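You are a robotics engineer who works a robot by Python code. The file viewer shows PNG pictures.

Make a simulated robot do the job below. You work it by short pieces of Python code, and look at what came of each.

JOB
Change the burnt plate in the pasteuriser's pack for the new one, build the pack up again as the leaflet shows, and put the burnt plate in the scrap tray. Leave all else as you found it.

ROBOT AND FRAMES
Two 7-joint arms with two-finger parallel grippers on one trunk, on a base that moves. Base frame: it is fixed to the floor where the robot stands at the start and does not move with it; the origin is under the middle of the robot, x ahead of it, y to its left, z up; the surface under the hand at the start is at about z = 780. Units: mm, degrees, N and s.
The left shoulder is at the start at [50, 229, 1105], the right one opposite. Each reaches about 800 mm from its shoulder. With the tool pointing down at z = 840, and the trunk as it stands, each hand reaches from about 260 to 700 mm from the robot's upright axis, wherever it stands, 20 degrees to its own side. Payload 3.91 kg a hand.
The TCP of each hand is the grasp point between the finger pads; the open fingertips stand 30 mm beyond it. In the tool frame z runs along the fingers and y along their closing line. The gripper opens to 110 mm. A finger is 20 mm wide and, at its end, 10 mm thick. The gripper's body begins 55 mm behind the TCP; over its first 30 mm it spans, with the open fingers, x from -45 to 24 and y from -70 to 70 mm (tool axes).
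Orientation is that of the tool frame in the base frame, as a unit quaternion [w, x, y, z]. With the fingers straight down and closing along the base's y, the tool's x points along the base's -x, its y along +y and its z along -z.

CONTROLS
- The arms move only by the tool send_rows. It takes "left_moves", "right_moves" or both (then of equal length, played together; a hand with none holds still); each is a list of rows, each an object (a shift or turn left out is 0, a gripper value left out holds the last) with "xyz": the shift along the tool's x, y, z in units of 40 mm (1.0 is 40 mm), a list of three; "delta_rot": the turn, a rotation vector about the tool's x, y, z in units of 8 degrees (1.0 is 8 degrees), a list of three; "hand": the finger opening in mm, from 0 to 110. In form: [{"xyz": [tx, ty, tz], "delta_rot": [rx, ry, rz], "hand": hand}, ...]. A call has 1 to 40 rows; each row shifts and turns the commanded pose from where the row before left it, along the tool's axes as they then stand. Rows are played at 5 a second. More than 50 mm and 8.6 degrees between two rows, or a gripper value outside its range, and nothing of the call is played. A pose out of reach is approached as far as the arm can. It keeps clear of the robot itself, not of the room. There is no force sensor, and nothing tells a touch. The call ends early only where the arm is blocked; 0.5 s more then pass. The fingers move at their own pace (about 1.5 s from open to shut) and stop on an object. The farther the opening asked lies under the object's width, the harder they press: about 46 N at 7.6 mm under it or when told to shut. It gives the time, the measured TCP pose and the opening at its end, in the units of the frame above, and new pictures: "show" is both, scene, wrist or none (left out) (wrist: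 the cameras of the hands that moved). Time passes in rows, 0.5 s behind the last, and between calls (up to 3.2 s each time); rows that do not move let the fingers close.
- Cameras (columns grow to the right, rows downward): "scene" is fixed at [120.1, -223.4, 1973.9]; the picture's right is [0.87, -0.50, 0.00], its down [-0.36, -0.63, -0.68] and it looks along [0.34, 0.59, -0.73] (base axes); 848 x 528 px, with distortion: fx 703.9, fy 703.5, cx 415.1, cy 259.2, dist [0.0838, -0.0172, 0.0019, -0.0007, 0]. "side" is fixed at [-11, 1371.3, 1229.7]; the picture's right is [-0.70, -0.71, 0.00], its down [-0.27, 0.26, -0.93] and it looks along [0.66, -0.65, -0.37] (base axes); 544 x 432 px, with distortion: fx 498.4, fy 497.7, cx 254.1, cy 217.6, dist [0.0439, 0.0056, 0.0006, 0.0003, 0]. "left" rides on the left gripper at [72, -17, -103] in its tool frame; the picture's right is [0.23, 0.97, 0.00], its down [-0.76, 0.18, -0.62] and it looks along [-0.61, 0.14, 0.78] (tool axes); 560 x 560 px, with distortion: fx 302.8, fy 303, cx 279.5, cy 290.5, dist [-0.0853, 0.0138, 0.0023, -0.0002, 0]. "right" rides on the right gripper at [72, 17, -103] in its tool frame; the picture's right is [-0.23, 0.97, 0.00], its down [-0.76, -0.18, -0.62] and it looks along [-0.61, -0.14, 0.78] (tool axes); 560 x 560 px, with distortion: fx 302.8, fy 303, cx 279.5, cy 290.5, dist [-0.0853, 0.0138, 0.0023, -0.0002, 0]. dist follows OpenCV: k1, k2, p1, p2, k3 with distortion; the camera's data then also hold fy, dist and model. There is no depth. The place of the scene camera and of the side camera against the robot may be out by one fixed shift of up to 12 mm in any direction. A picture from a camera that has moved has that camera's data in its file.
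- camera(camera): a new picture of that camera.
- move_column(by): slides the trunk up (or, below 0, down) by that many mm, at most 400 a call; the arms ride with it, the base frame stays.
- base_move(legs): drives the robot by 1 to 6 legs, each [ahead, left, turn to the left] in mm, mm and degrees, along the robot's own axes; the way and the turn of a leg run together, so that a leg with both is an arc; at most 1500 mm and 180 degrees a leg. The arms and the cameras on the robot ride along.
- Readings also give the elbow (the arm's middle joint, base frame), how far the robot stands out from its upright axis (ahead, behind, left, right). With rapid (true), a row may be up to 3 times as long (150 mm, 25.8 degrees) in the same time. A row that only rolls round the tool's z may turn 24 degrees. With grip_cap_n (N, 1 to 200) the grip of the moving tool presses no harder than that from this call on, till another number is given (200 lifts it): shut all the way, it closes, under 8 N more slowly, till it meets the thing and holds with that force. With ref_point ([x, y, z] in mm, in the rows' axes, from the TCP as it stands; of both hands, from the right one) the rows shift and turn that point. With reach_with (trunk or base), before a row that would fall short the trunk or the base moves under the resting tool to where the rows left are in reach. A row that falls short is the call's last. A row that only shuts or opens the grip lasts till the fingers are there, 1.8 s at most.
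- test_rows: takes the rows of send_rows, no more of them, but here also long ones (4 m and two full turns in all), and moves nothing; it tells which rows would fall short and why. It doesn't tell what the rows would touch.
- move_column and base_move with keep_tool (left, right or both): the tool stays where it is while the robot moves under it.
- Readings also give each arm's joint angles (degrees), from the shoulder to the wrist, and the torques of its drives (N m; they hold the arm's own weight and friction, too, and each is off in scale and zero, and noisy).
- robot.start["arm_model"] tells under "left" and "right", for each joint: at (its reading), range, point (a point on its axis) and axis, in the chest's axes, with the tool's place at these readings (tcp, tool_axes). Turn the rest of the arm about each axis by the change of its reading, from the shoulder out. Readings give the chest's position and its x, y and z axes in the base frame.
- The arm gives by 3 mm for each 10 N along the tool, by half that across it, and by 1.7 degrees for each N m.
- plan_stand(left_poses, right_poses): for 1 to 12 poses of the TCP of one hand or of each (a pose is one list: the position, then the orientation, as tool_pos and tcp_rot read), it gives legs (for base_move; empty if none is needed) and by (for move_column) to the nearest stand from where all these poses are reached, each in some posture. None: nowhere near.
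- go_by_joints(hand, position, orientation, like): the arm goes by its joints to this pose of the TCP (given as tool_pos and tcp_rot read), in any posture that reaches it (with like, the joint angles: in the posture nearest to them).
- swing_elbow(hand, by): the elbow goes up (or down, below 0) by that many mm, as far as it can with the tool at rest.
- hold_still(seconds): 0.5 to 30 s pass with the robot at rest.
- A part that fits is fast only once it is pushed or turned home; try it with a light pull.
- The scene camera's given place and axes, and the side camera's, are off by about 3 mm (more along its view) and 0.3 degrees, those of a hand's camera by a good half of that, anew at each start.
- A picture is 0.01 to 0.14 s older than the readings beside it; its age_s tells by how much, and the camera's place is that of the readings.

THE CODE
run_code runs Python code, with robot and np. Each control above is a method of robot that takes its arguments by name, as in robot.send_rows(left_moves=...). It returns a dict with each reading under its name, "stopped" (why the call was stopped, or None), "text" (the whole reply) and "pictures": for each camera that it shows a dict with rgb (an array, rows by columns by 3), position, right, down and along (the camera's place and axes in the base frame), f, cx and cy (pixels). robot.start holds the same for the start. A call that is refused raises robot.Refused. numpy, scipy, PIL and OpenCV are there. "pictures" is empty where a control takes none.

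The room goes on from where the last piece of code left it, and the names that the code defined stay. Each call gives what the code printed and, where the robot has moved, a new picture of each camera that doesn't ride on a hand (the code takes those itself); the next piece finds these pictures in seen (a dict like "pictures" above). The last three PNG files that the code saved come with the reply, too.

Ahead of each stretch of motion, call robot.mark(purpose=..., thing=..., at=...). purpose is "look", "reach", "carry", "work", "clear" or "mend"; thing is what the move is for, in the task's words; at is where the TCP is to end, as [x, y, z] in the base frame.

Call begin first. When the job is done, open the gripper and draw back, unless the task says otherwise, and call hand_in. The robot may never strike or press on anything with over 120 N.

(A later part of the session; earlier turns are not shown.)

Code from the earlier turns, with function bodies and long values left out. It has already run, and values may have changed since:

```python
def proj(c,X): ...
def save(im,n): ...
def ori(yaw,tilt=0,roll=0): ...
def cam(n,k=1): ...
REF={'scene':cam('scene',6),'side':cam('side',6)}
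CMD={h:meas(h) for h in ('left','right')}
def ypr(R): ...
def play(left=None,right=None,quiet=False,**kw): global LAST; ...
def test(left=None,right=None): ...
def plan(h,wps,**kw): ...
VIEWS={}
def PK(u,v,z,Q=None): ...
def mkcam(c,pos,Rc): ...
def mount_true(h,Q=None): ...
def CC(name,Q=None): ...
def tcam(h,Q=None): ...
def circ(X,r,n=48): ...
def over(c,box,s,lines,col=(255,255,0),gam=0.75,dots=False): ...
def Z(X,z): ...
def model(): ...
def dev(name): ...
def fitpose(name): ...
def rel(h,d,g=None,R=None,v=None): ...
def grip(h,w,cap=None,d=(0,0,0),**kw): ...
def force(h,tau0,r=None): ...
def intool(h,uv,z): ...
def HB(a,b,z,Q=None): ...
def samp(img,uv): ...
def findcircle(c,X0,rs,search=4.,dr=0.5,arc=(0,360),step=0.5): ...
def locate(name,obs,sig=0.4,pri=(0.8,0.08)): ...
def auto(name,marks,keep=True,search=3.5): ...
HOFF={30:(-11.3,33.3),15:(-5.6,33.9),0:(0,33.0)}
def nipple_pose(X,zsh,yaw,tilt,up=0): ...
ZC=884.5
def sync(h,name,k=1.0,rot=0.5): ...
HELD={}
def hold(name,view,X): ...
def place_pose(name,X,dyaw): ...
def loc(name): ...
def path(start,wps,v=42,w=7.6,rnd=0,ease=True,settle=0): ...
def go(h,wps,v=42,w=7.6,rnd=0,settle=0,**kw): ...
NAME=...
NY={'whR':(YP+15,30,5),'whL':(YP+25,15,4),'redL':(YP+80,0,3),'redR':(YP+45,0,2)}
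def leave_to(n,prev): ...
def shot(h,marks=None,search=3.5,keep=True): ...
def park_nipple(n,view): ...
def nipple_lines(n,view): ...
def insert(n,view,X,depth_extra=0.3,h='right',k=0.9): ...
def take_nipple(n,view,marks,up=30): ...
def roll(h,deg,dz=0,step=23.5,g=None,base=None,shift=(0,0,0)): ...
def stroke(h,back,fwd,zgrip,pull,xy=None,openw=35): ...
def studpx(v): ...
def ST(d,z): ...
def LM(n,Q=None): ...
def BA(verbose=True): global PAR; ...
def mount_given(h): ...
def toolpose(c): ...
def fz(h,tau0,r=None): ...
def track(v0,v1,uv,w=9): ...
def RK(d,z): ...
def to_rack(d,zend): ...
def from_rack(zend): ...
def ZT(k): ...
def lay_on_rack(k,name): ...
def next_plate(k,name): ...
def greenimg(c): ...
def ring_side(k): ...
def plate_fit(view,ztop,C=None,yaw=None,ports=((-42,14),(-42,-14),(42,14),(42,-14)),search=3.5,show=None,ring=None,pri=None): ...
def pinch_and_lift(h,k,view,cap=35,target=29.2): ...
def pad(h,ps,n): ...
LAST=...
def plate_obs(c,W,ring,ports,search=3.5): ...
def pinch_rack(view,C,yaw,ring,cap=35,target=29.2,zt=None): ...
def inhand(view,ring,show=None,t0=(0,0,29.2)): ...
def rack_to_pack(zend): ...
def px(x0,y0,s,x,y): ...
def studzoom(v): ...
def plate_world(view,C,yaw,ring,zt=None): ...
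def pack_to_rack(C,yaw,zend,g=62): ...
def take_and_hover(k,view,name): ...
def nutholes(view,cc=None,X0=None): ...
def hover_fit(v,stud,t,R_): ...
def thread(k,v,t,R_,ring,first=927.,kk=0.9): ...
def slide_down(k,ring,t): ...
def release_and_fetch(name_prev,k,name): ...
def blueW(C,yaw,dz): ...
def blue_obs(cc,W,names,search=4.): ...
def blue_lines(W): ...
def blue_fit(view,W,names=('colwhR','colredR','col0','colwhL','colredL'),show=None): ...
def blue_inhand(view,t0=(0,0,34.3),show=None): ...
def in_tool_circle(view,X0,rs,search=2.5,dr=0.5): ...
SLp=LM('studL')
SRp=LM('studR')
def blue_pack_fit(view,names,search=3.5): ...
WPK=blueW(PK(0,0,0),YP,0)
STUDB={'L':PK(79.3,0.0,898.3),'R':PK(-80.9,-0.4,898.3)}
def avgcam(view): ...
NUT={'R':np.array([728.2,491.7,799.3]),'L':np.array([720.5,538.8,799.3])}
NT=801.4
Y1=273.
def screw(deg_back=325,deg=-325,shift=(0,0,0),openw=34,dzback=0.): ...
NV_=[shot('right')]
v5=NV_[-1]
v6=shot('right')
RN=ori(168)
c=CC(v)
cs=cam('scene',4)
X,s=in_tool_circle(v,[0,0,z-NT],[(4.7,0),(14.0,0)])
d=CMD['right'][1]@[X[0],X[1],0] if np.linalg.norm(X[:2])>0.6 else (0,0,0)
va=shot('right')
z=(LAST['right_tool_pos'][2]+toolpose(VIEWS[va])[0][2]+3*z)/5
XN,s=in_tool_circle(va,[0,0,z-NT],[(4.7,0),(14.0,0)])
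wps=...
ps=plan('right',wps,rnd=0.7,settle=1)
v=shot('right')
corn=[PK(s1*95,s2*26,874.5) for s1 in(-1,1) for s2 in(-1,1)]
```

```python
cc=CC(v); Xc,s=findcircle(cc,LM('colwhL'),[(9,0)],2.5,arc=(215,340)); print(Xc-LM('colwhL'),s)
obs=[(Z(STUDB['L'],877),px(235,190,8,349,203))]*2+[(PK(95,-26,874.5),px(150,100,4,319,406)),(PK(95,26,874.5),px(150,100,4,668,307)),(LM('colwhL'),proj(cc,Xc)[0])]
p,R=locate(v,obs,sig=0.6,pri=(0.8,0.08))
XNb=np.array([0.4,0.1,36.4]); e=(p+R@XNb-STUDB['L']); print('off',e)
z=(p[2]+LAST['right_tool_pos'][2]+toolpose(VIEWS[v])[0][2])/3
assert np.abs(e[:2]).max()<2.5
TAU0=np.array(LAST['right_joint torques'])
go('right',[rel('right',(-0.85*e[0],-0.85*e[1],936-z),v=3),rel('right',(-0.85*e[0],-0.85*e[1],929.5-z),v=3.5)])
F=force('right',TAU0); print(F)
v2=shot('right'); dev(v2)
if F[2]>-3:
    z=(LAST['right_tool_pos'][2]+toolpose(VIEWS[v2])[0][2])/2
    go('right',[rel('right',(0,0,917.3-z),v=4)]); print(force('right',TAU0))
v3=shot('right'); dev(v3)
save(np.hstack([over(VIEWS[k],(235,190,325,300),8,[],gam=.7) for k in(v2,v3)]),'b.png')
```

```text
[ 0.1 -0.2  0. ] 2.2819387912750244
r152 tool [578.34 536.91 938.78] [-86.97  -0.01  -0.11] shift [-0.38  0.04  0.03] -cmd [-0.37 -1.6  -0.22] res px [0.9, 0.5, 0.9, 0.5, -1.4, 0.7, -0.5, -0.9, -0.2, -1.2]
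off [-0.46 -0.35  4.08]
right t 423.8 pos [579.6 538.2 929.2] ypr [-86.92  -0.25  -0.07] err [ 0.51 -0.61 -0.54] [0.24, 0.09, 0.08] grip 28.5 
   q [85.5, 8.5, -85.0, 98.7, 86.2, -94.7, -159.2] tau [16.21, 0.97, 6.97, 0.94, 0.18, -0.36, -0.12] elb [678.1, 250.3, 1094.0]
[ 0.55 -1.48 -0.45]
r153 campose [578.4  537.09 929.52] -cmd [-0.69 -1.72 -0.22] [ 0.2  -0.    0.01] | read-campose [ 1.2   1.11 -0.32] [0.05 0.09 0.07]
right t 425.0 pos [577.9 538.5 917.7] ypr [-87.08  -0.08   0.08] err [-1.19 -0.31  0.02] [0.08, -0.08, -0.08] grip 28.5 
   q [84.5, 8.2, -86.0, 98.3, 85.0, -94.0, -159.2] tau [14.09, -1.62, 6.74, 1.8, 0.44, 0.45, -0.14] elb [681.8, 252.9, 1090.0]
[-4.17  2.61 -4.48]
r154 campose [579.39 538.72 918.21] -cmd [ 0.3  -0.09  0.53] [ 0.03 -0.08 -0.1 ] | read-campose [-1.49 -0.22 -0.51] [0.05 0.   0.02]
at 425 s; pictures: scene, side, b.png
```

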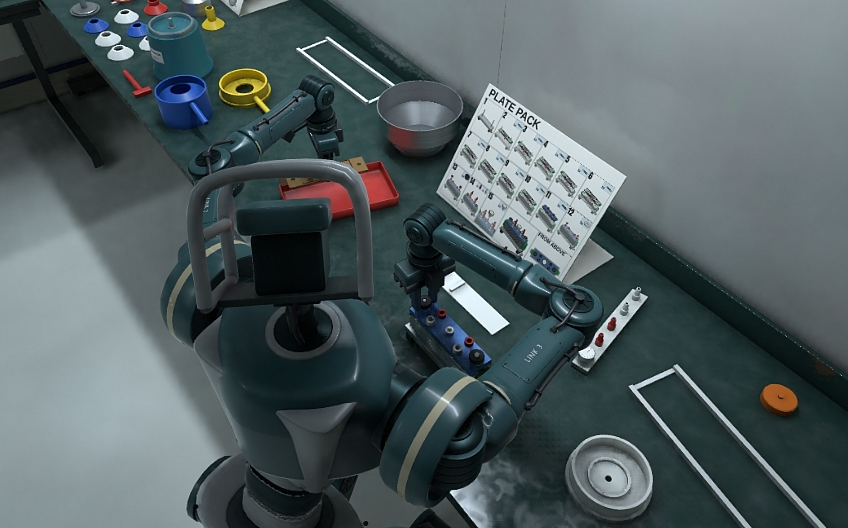

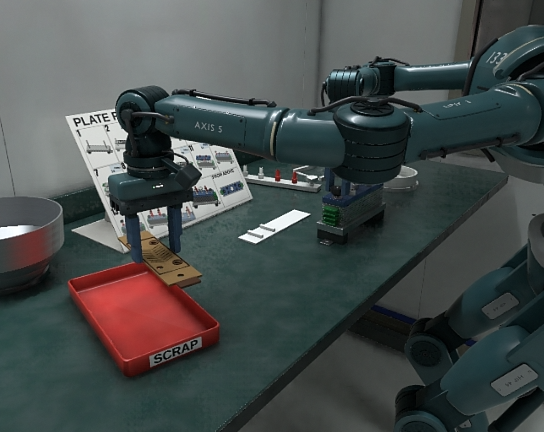

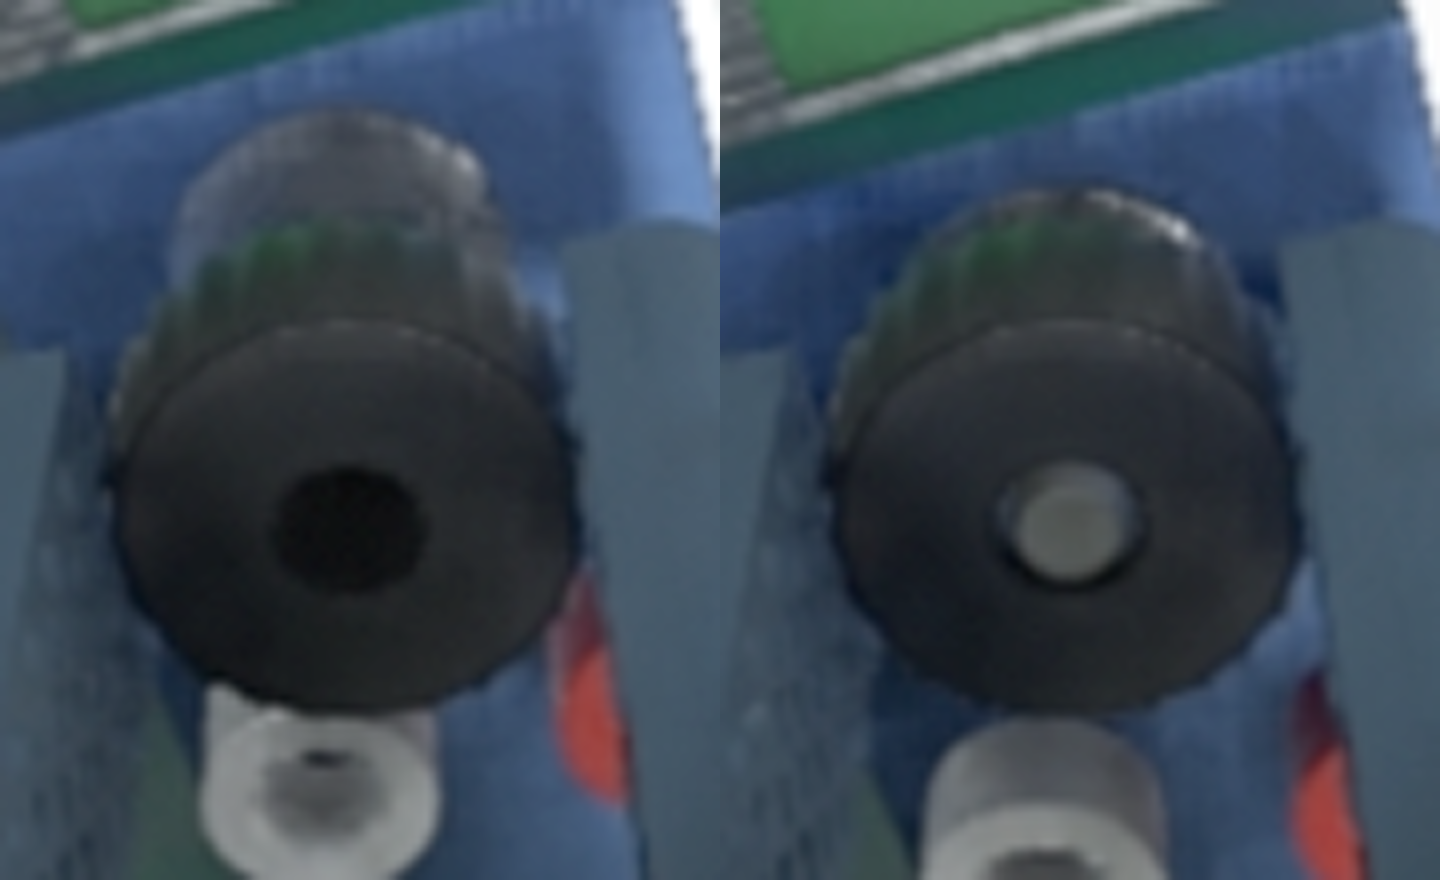

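```python
robot.mark(purpose='work',thing='second nut',at=list(Z(SLp,914)))
play(right=roll('right',-325,dz=-1.3,shift=(0.4,-0.3,0))); print(force('right',TAU0))
NV_=[shot('right')]
for i in range(3):
    if abs(LAST['right_joint torques'][6])>0.35: break
    play(right=screw(dzback=1.3 if i==0 else 0.9))
    print(force('right',TAU0)); NV_.append(shot('right'))
save(np.hstack([over(VIEWS[k],(245,200,315,290),5,[],gam=.7) for k in NV_+['r50']]),'b.png')
```

```text
right t 428.3 pos [578.5 539.6 917.6] ypr [-51.95   0.1    0.05] err [-0.99  1.09  1.22] [-0.05, -0.1, 0.05] grip 28.5 
   q [77.2, 7.3, -78.9, 98.3, 78.5, -101.1, 164.7] tau [14.48, -1.38, 6.97, 2.0, 0.28, 0.27, -0.03] elb [675.2, 259.0, 1055.2]
[-4.23  1.51 -2.72]
right t 436.1 pos [579.5 537.1 915.2] ypr [-52.46   0.     0.26] err [ 0.01 -1.41 -1.35] [0.16, -0.2, -0.46] grip 28.1 
   q [78.0, 7.6, -79.4, 98.6, 79.2, -100.5, 165.2] tau [15.79, -1.24, 7.6, 2.41, 0.12, 0.68, 0.01] elb [675.5, 257.9, 1054.2]
[-3.82  1.57  0.21]
right t 444.0 pos [578.1 538.8 915.1] ypr [-52.1    0.05  -0.1 ] err [-1.39  0.29 -1.23] [-0.1, 0.05, -0.1] grip 27.9 
   q [77.5, 7.3, -79.5, 98.2, 78.8, -100.5, 164.9] tau [16.39, -1.31, 7.59, 2.81, 0.26, 0.49, 0.03] elb [673.2, 258.4, 1053.8]
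[-4.36  0.09  1.95]
right t 451.6 pos [578.8 538.3 914.1] ypr [-51.8    0.05   0.15] err [-0.69 -0.21 -2.  ] [0.05, -0.15, 0.2] grip 28.3 
   q [77.0, 7.6, -79.3, 98.6, 78.2, -100.5, 164.5] tau [15.87, -0.89, 7.77, 2.99, 0.42, -0.71, 0.02] elb [672.1, 255.9, 1052.4]
[-4.87 -3.66  2.94]
at 452 s; pictures: scene, side, b.png
```

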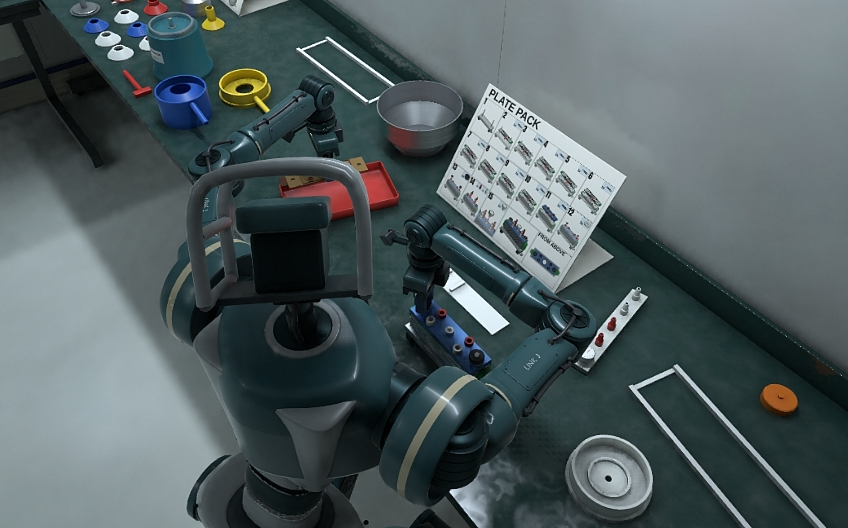

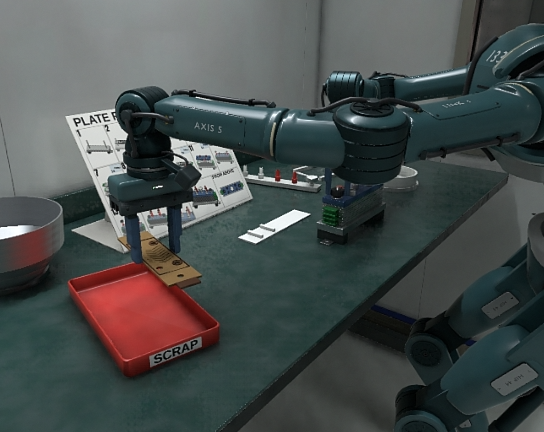

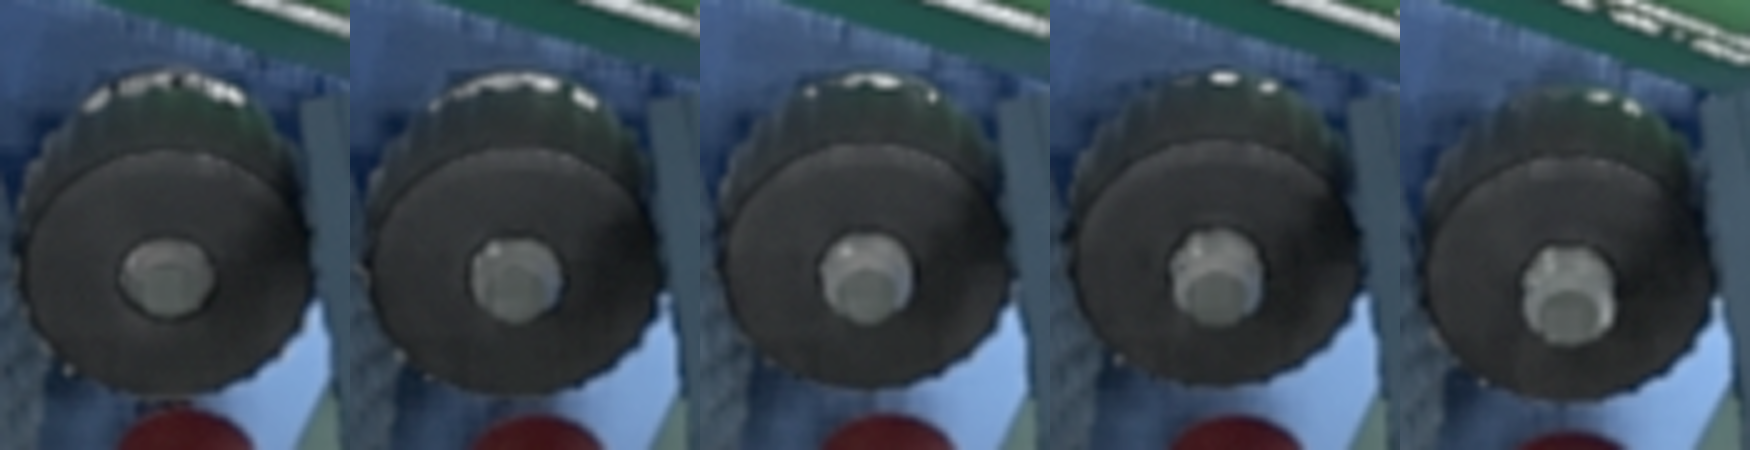

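```python
play(right=screw(deg_back=275,deg=-180,dzback=0.6,shift=(0.5,0.1,0)))
print(force('right',TAU0)); NV_=[shot('right')]; tot=180
while abs(LAST['right_joint torques'][6])<0.38 and tot<270:
    st=min(47,275-tot); play(right=roll('right',-st,dz=-1.25*st/360)); tot+=st; NV_.append(shot('right'))
print(tot)
save(np.hstack([over(VIEWS[k],(245,200,315,290),7,[],gam=.7) for k in NV_+['r50']]),'b.png')
cs=cam('side',4); save(np.hstack([over(cs,(305,160,400,250),7,[]),over(REF['side'],(305,160,400,250),7,[])]),'c.png')
```

```text
right t 457.4 pos [578.4 537.9 914.2] ypr [43.94  0.17 -0.19] err [-1.59 -0.71 -1.87] [-0.02, -0.26, 0.94] grip 28.4 
   q [81.8, 8.0, -83.5, 98.6, 82.5, -96.6, 69.6] tau [14.19, -0.82, 7.07, 1.66, 0.46, 0.44, 0.45] elb [680.6, 258.1, 1073.0]
[-3.27  1.66 -3.64]
180
at 457 s; pictures: scene, side, b.png, c.png
```

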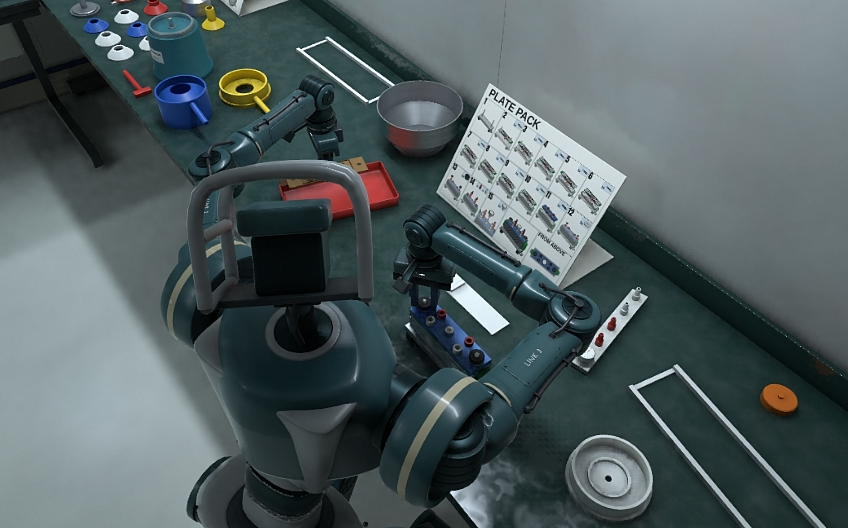

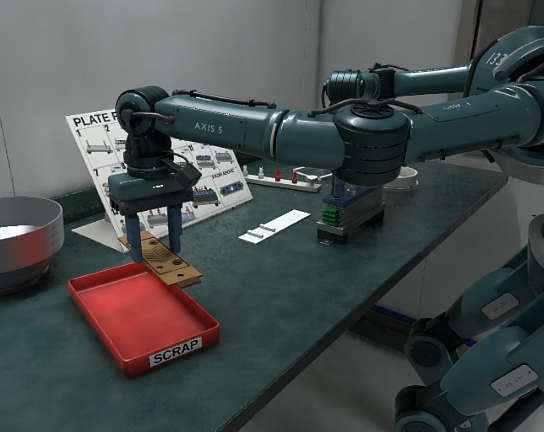

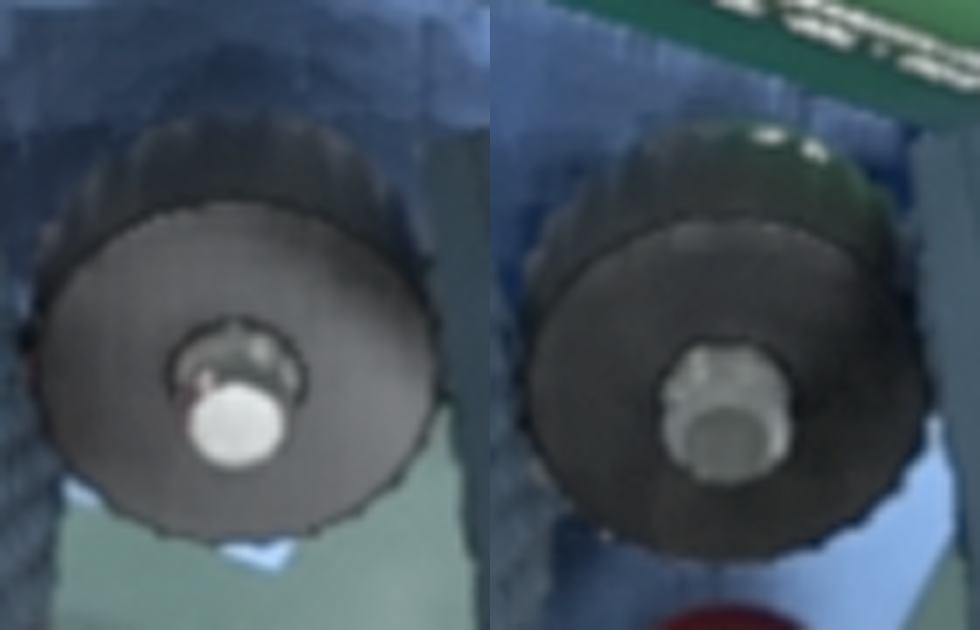

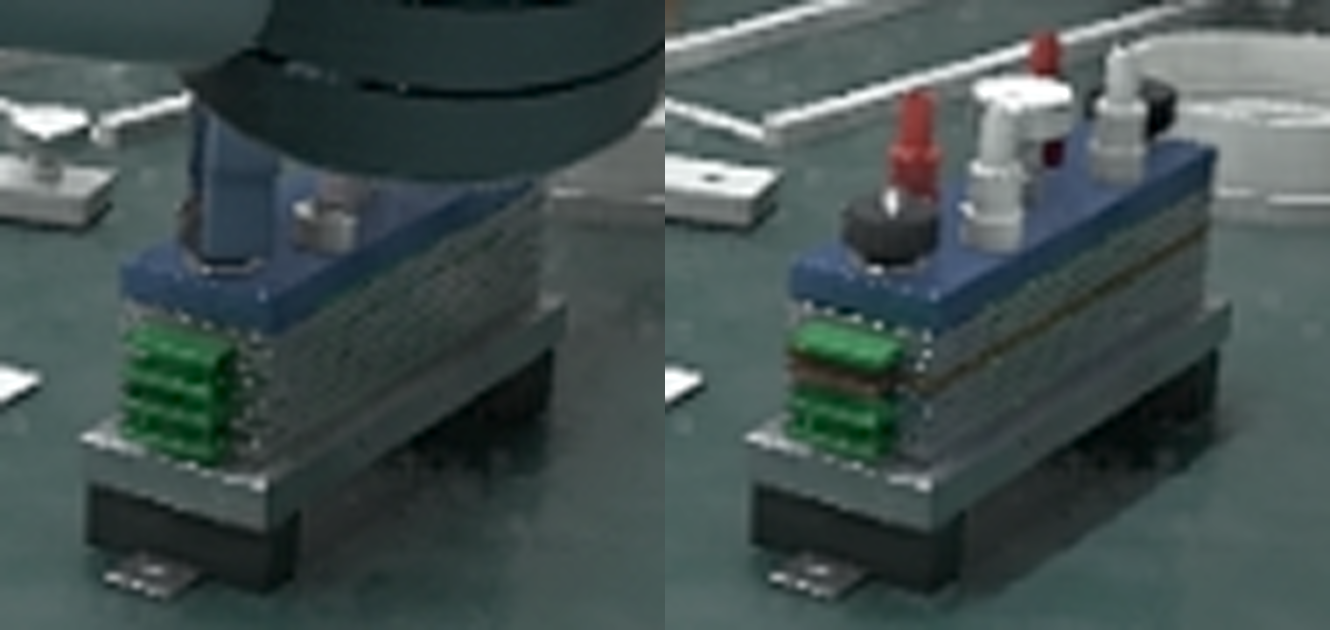

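```python
print(HOFF,NY,ZC,NAME); print({k:HELD[k]['t'] for k in HELD})
for i in range(1,6): print(i,LM('h%d'%i))
for i in range(3,31): n='r%d'%i; print(n,VIEWS[n]['tcp'][0].round(1),ypr(VIEWS[n]['tcp'][1]).round(0))
cs=cam('scene',4); save(over(CC(cs),(560,275,660,385),9,[[Z(LM('h%d'%i),794.4+33.6)] for i in range(2,6)]),'a.png')
save(over(VIEWS['r25'],(0,0,560,400),2,[]),'b.png')
save(over(VIEWS['r23'],(0,0,560,400),2,[]),'c.png')
```

```text
{30: (-11.3, 33.3), 15: (-5.6, 33.9), 0: (0, 33.0)} {'whR': (21.9372684395411, 30, 5), 'whL': (31.9372684395411, 15, 4), 'redL': (86.9372684395411, 0, 3), 'redR': (51.9372684395411, 0, 2)} 884.5 {'whR': 'the near right hose nipple', 'whL': 'the near left hose nipple', 'redR': 'the right red hose nipple', 'redL': 'the left red hose nipple'}
{'whR': array([ 7.18,  0.2 , 33.97]), 'whL': array([ 2.58,  0.07, 34.43]), 'redL': array([-0.86, -0.1 , 34.12]), 'redR': array([ 1.71, -0.3 , 32.31])}
1 [824.55 317.05 794.39]
2 [873.6  334.96 794.39]
3 [922.64 352.86 794.39]
4 [971.69 370.77 794.39]
5 [1020.74  388.67  794.39]
r3 [587.7 457.9 926.9] [97. -0. -0.]
r4 [588.3 459.2 930.1] [97. -0. -0.]
r5 [589.3 459.8 948. ] [97.  0. -0.]
r6 [823.2 315.2 861.8] [20. -0. -0.]
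r7 [824.4 317.8 835.5] [20. -0. -0.]
r8 [568.4 410.6 964.3] [22. 30.  0.]
r9 [570.6 411.6 916.1] [22. 30.  0.]
r10 [1009.5  383.4  849.7] [20. 30. -0.]
r11 [1011.1  385.7  827.3] [20. 30. -0.]
r12 [569.3 496.4 964.3] [32. 15.  0.]
r13 [569.3 496.3 964.8] [32. 15.  1.]
r14 [564.  495.8 918.9] [32. 15. -0.]
r15 [963.  371.1 853.3] [20. 15.  0.]
r16 [966. 366. 837.] [20. 15.  0.]
r17 [964.3 368.6 841.3] [20. 15.  0.]
r18 [967.2 369.2 827.4] [20. 15.  0.]
r19 [598.3 500.5 963.3] [87. -0.  0.]
r20 [598.1 501.3 920.1] [87.  0.  0.]
r21 [918.6 353.3 842.8] [20. -0.  0.]
r22 [923.5 352.7 835.7] [20.  0. -0.]
r23 [920.8 352.2 829.7] [20.  0.  0.]
r24 [605.3 417.6 963.1] [52.  0.  0.]
r25 [607.7 419.9 917.5] [52.  0.  0.]
r26 [875.8 333.3 855.3] [20. -0.  0.]
r27 [874.8 335.7 837.7] [20. -0.  0.]
r28 [876.6 335.8 834.3] [20. -0.  0.]
r29 [875.8 334.6 827.9] [20. -0.  0.]
r30 [597.8 378.7 942.5] [-40.   0.  -0.]
at 457 s; pictures: a.png, b.png, c.png
```

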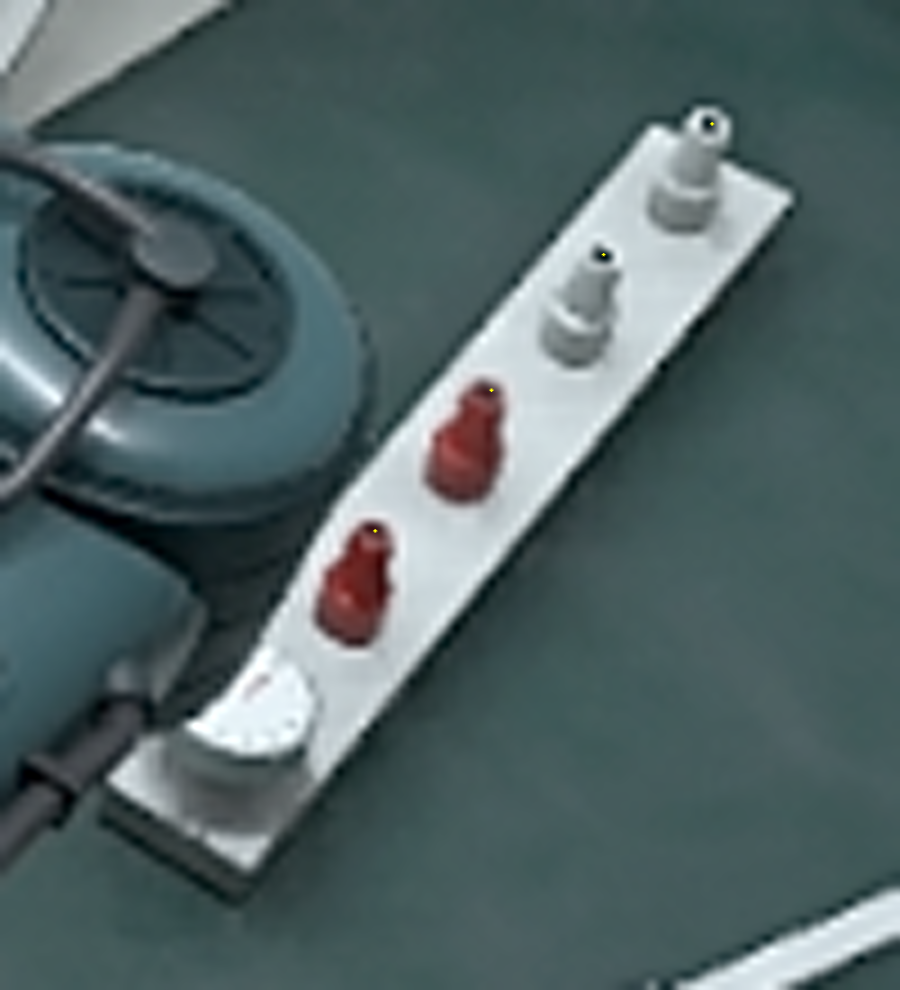

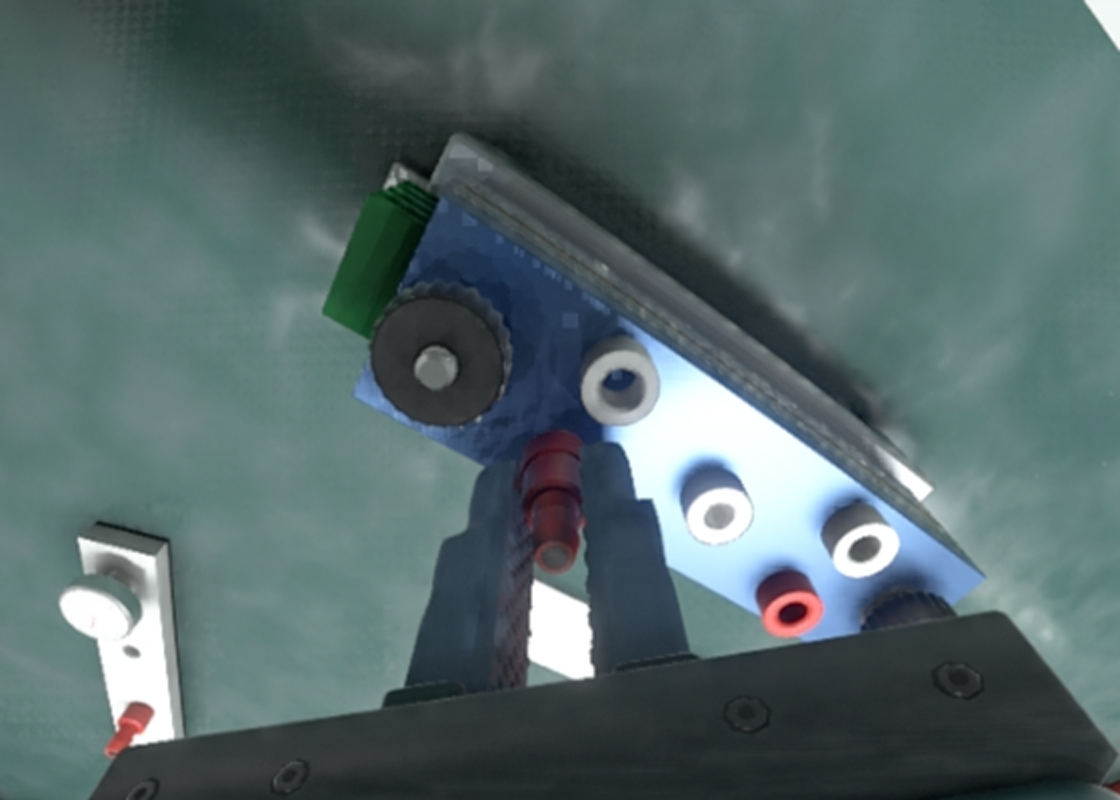

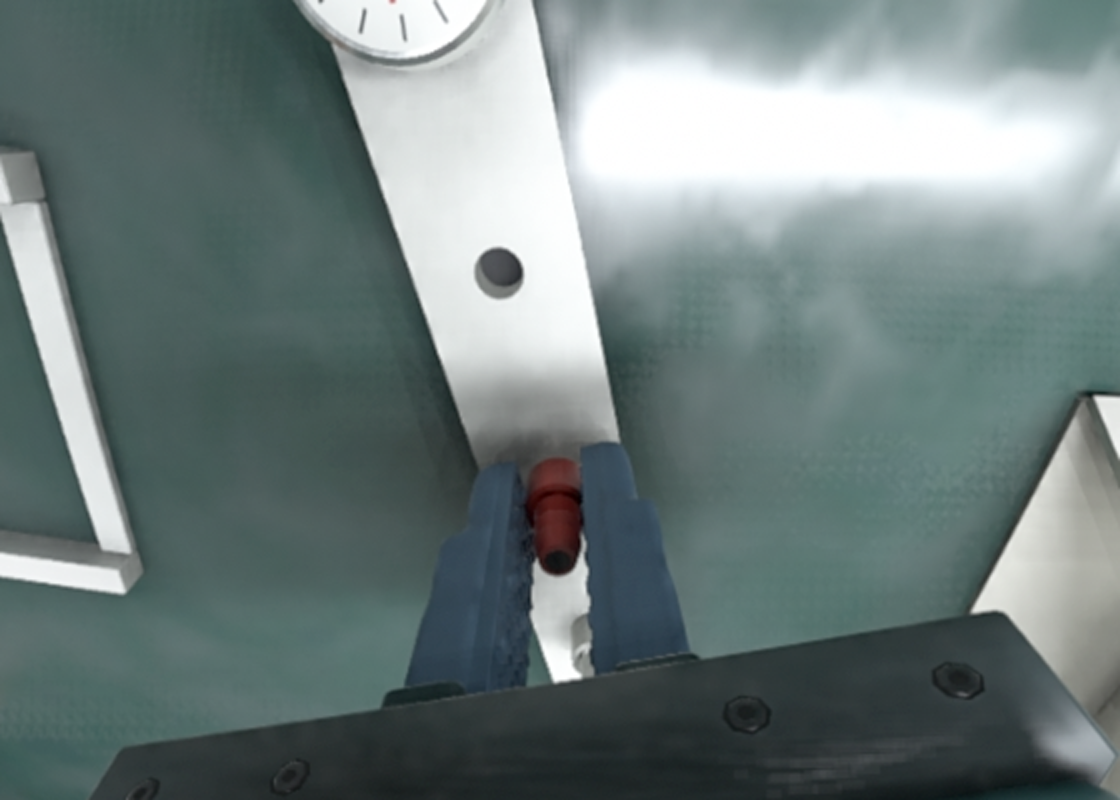

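```python
robot.mark(purpose='clear',thing='second nut',at=list(Z(SLp,944)))
grip('right',34,quiet=True)
UPG=2.0
def bar_pose(n,up=0):
    yaw,tilt,hole=NY[n]; return nipple_pose(LM('h%d'%hole),794.4,20,tilt,up+UPG)
n='redR'; pg,Rg=bar_pose(n)
robot.mark(purpose='reach',thing=NAME[n],at=list(pg))
wps=[(Z(CMD['right'][0],926),None,None,10),(Z(CMD['right'][0],945),None,34,20),(PK(20,90,945),ori(36),30),(pg+[-28,18,85],ori(22),28),(pg+[0,0,52],Rg,28),(pg+[0,0,22],Rg,28,18)]
ps=plan('right',wps,rnd=0.7,settle=1); test(right=ps); play(right=ps)
v=shot('right'); dev(v); c=CC(v)
def nip_model(X): return [circ(X+[0,0,z],r,20) for z,r in[(0,8),(16,8),(33.6,4.3),(33.6,2.8)]]
save(over(c,(150,0,420,350),3,sum([nip_model(LM('h%d'%i)) for i in(2,3,4)],[])+[circ(Z(LM('h1'),821),16.5,24)],dots=True,gam=.8),'a.png')
save(over(c,(245,190,315,290),10,[],gam=.7),'b.png')
cs=cam('scene',4); save(np.hstack([over(cs,(400,290,505,395),7,[]),over(REF['scene'],(400,290,505,395),7,[])]),'c.png')
```

```text
right 16 every row is in reach
right t 461.4 pos [871.5 336.4 848.2] ypr [20.28 -0.    0.  ] err [-2.1   1.44 -3.2 ] [0.0, 0.0, 0.28] grip 28.0 
   q [76.7, 37.5, -81.4, 70.3, 80.0, -86.8, 36.0] tau [18.97, 1.95, 6.7, 1.45, 0.12, 0.04, 0.06] elb [689.4, 96.7, 1059.7]
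r160 campose [871.46 335.43 847.94] -cmd [-2.14  0.48 -3.46] [0.06 0.03 0.23] | read-campose [0.04 0.97 0.26] [-0.06 -0.03  0.05]
at 461 s; pictures: scene, side, a.png, b.png, c.png
```

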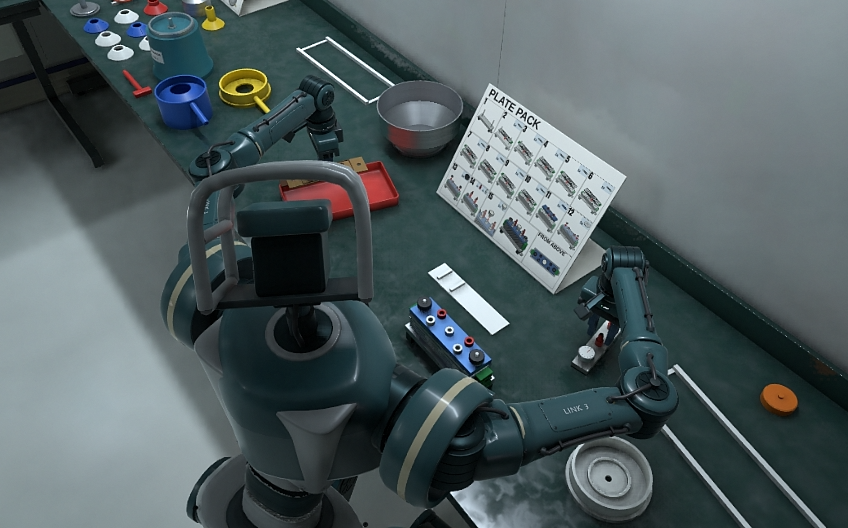

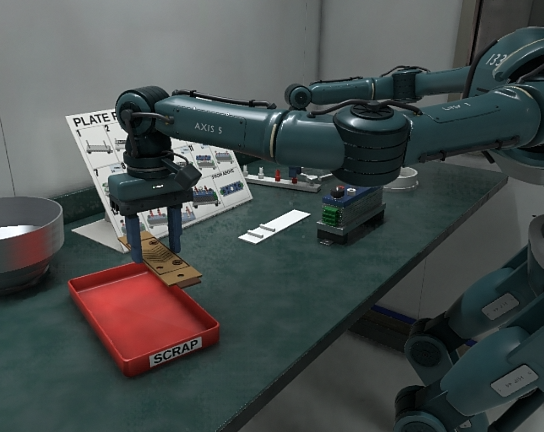

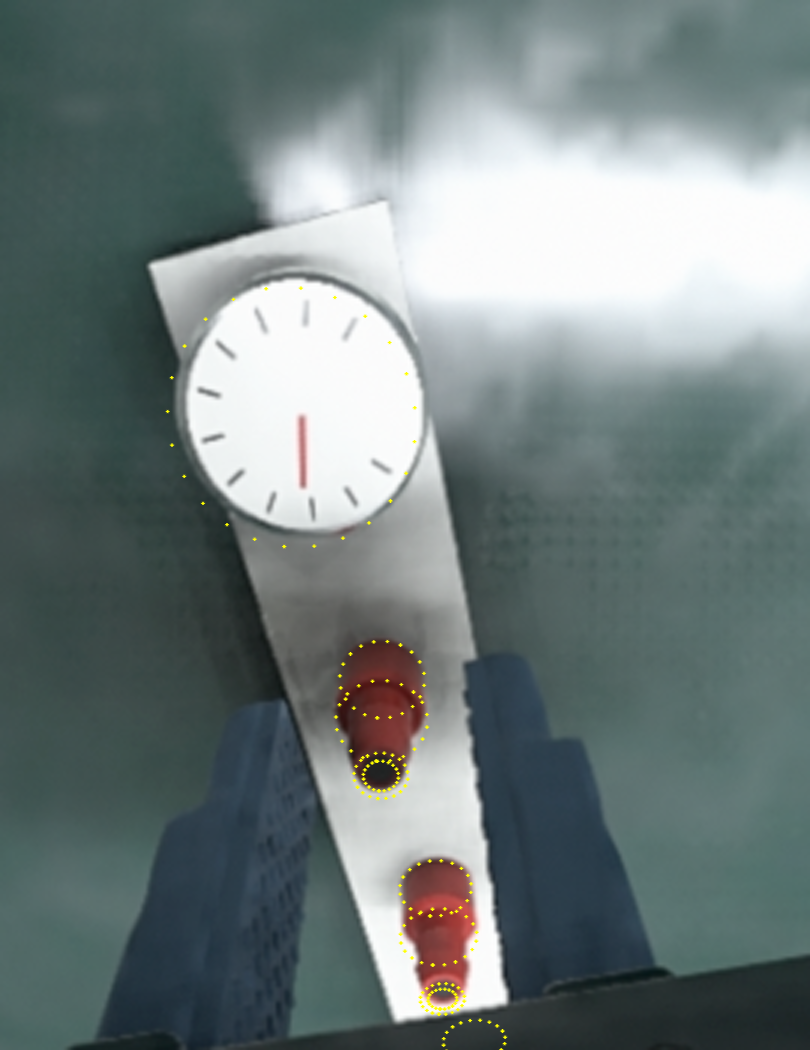

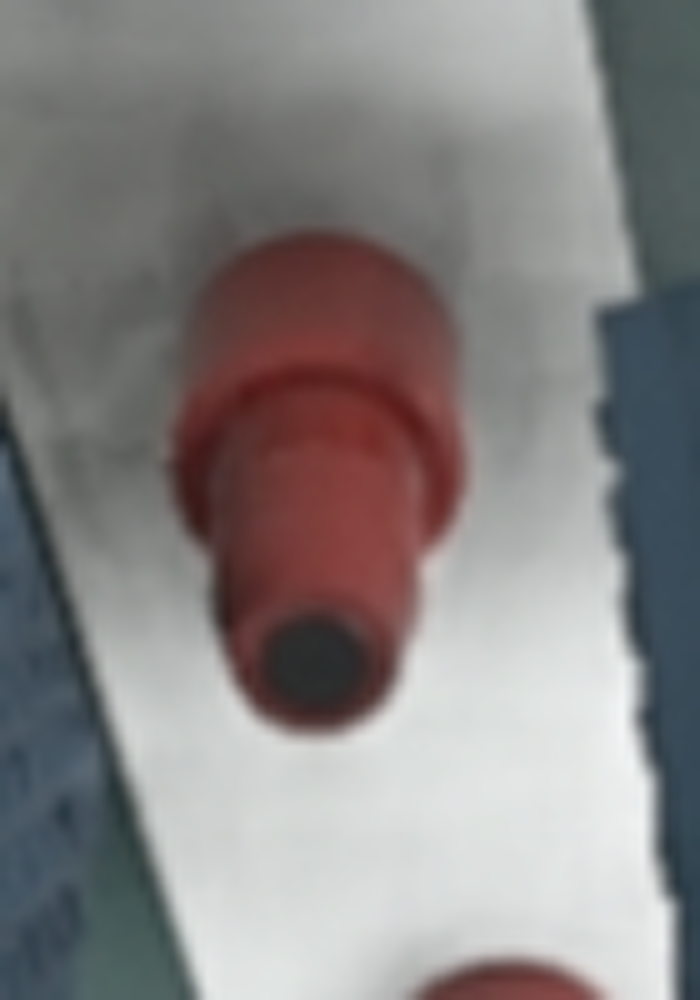

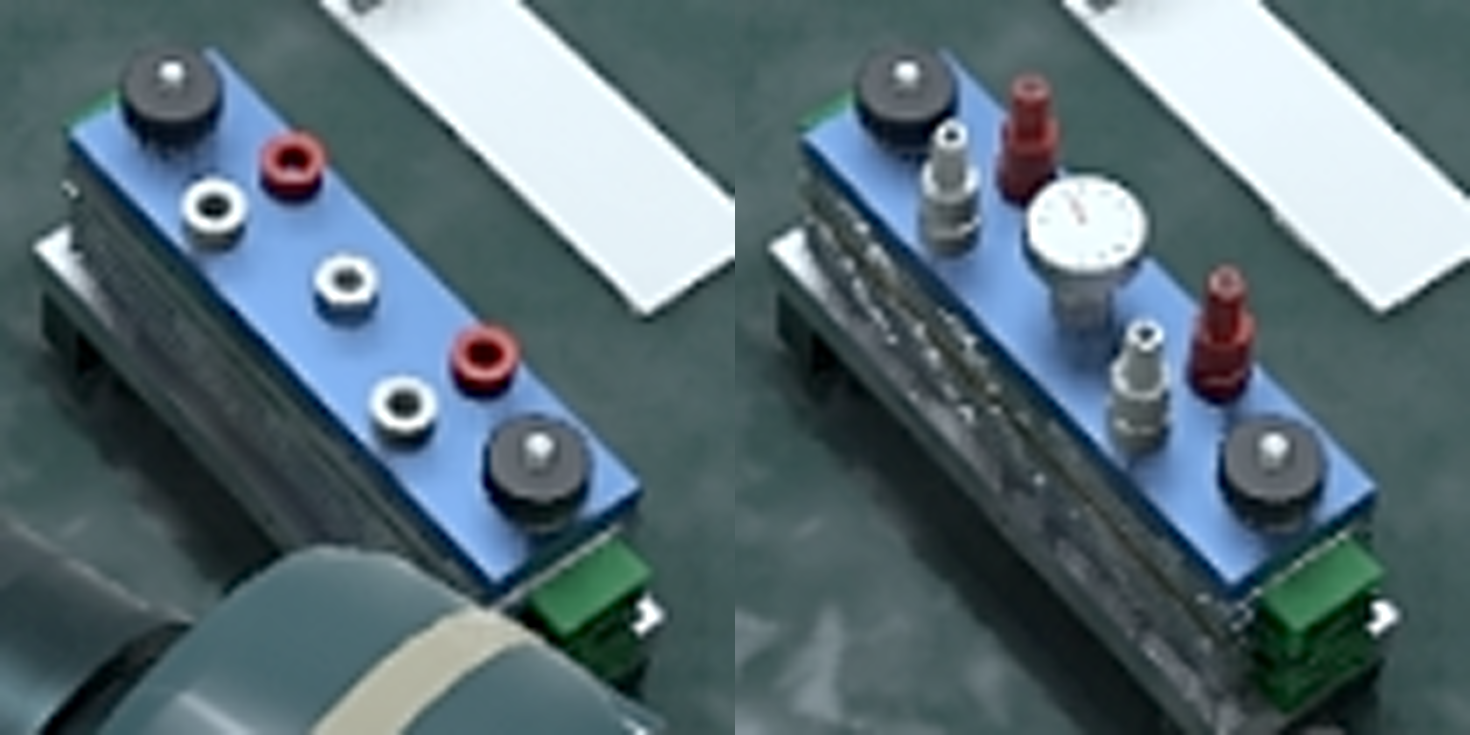

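```python
def zavg(v): return (VIEWS[v]['tcp'][0]+toolpose(VIEWS[v])[0])/2
def nip_bar_fit(v,n,prior=1.0):
    hole=NY[n][2]; X0=LM('h%d'%hole)+[0,0,33.4]; cc=CC(v)
    X,s=findcircle(cc,X0,[(2.8,1)],4); print(' tip',X-X0,round(s,2))
    return locate(v,[(X0,proj(cc,X)[0])],sig=0.4,pri=(prior,0.05))
def take_from_bar(n,v):
    pg,Rg=bar_pose(n); nip_bar_fit(v,n); sync('right',v,0.8)
    go('right',[(pg,Rg,25)],v=7)
    v1=shot('right'); p,R=nip_bar_fit(v1,n); d=R.T@(pg-p); print('d',d)
    d[0]=0 if abs(d[0])<1.6 else d[0]*0.8; d[1]*=0.8; d[2]=0 if abs(d[2])<1.0 else d[2]*0.8
    grip('right',0,200,d=R@d if np.linalg.norm(d)>0.7 else (0,0,0))
    v2=shot('right'); dev(v2); p,R=nip_bar_fit(v2,n,0.7); hold(n,v2,LM('h%d'%NY[n][2])); HELD[n]['R']=Rg; HELD[n]['view']=v2
    assert 13<LAST['right_grip_width']<16.5
    return v2
def to_collar(n,up=15):
    yaw,tilt,hole=NY[n]; X=Z(LM('col'+n),885.3); ph,Rh=place_pose(n,X,yaw-20)
    robot.mark(purpose='carry',thing=NAME[n],at=list(ph))
    p0=CMD['right'][0]; Rm=ori((yaw+20)/2,tilt)
    wps=[rel('right',(0,0,14),v=6),rel('right',(0,0,55),v=28),(Z(p0+(ph-p0)*0.25,940),ori(20+(yaw-20)*0.25,tilt)),(Z(p0+(ph-p0)*0.8,ph[2]+62),ori(20+(yaw-20)*0.85,tilt)),(ph+[0,0,50],Rh),(ph+[0,0,up],Rh,None,15)]
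    ps=plan('right',wps,rnd=0.7,settle=1); test(right=ps); play(right=ps)
    v=shot('right'); dev(v); return v
v2=take_from_bar('redR',v)
v=to_collar('redR')
p,R=blue_pack_fit(v,('colwhR','col0','colwhL','colredL'))
cc=VIEWS[v]['cc']
save(over(cc,(180,120,520,340),3,blue_lines(WPK)+nipple_lines('redR',v),dots=True,gam=.8),'a.png')
save(np.hstack([over(VIEWS[k],(245,195,315,300),9,[],gam=.7) for k in(v2,v)]),'b.png')
print('off',p+R@HELD['redR']['t']-Z(LM('colredR'),885.3))
```

```text
tip [-0.2 -0.5  0. ] 2.02
r160 tool [871.55 335.92 848.12] [20.23 -0.    0.07] shift [0.07 0.01 0.04] -cmd [-2.05  0.97 -3.28] res px [-0.0, 0.0]
right t 462.6 pos [874.4 334.6 829.9] ypr [20.28 -0.    0.  ] err [ 0.8  -0.36  0.5 ] [-0.0, -0.0, 0.28] grip 25.8 
   q [74.9, 37.0, -81.6, 68.7, 79.1, -84.9, 35.0] tau [18.94, 1.94, 6.73, 1.92, 0.08, 0.11, -0.06] elb [690.3, 99.3, 1050.1]
 tip [-0.3  0.7  0. ] 2.1
r161 tool [873.93 333.19 829.65] [20.16 -0.06  0.03] shift [-0.07 -1.04 -0.14] -cmd [ 0.33 -1.76  0.25] res px [-0.1, -0.0]
d [-0.29  1.77  0.25]
right t 463.2 pos [875.5 334.9 830.3] ypr [20.28 -0.02 -0.11] err [ 2.39 -1.39  0.9 ] [-0.11, -0.02, 0.28] grip 14.0 
   q [75.0, 36.8, -81.5, 68.6, 79.1, -85.0, 35.2] tau [19.76, 1.1, 6.21, 1.94, 0.12, -0.04, -0.05] elb [687.8, 96.7, 1049.6]
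r162 campose [873.17 334.79 830.77] -cmd [ 0.06 -1.5   1.37] [0.03 0.08 0.16] | read-campose [ 2.33  0.11 -0.47] [-0.14 -0.1   0.12]
 tip [-0.2  0.2  0. ] 2.12
r162 tool [873.84 334.65 830.18] [20.16 -0.07  0.05] shift [-0.5  -0.19 -0.36] -cmd [ 0.73 -1.63  0.77] res px [-0.0, -0.1]
in tool [ 0.08  0.33 35.79]
right 16 every row is in reach
right t 466.6 pos [607.9 418.8 936.4] ypr [51.95 -0.26  0.25] err [0.17 0.01 0.31] [-0.05, 0.36, 0.01] grip 13.9 
   q [80.3, 31.0, -79.5, 119.0, 85.5, -98.7, 59.0] tau [15.68, -0.03, 6.93, 0.56, 0.18, -0.12, -0.16] elb [693.9, 134.1, 1085.8]
r163 campose [608.04 417.81 935.37] -cmd [ 0.31 -0.99 -0.71] [-0.1   0.31  0.06] | read-campose [-0.14  0.99  1.03] [ 0.05  0.05 -0.05]
   colwhR [0.  0.3] 3.68   col0 [ 0.6 -0.4] 3.43   colwhL [0.3 0.1] 4.77   colredL [ 0.2 -0.1] 4.4
r163 tool [607.77 417.58 935.77] [52.04 -0.28  0.18] shift [-0.2  -0.73 -0.12] -cmd [ 0.04 -1.22 -0.32] res px [-0.5, 0.1, 1.0, -0.0, -0.1, -0.1, -0.0, 0.0]
off [-0.16 -1.29 14.69]
at 467 s; pictures: scene, side, a.png, b.png
```

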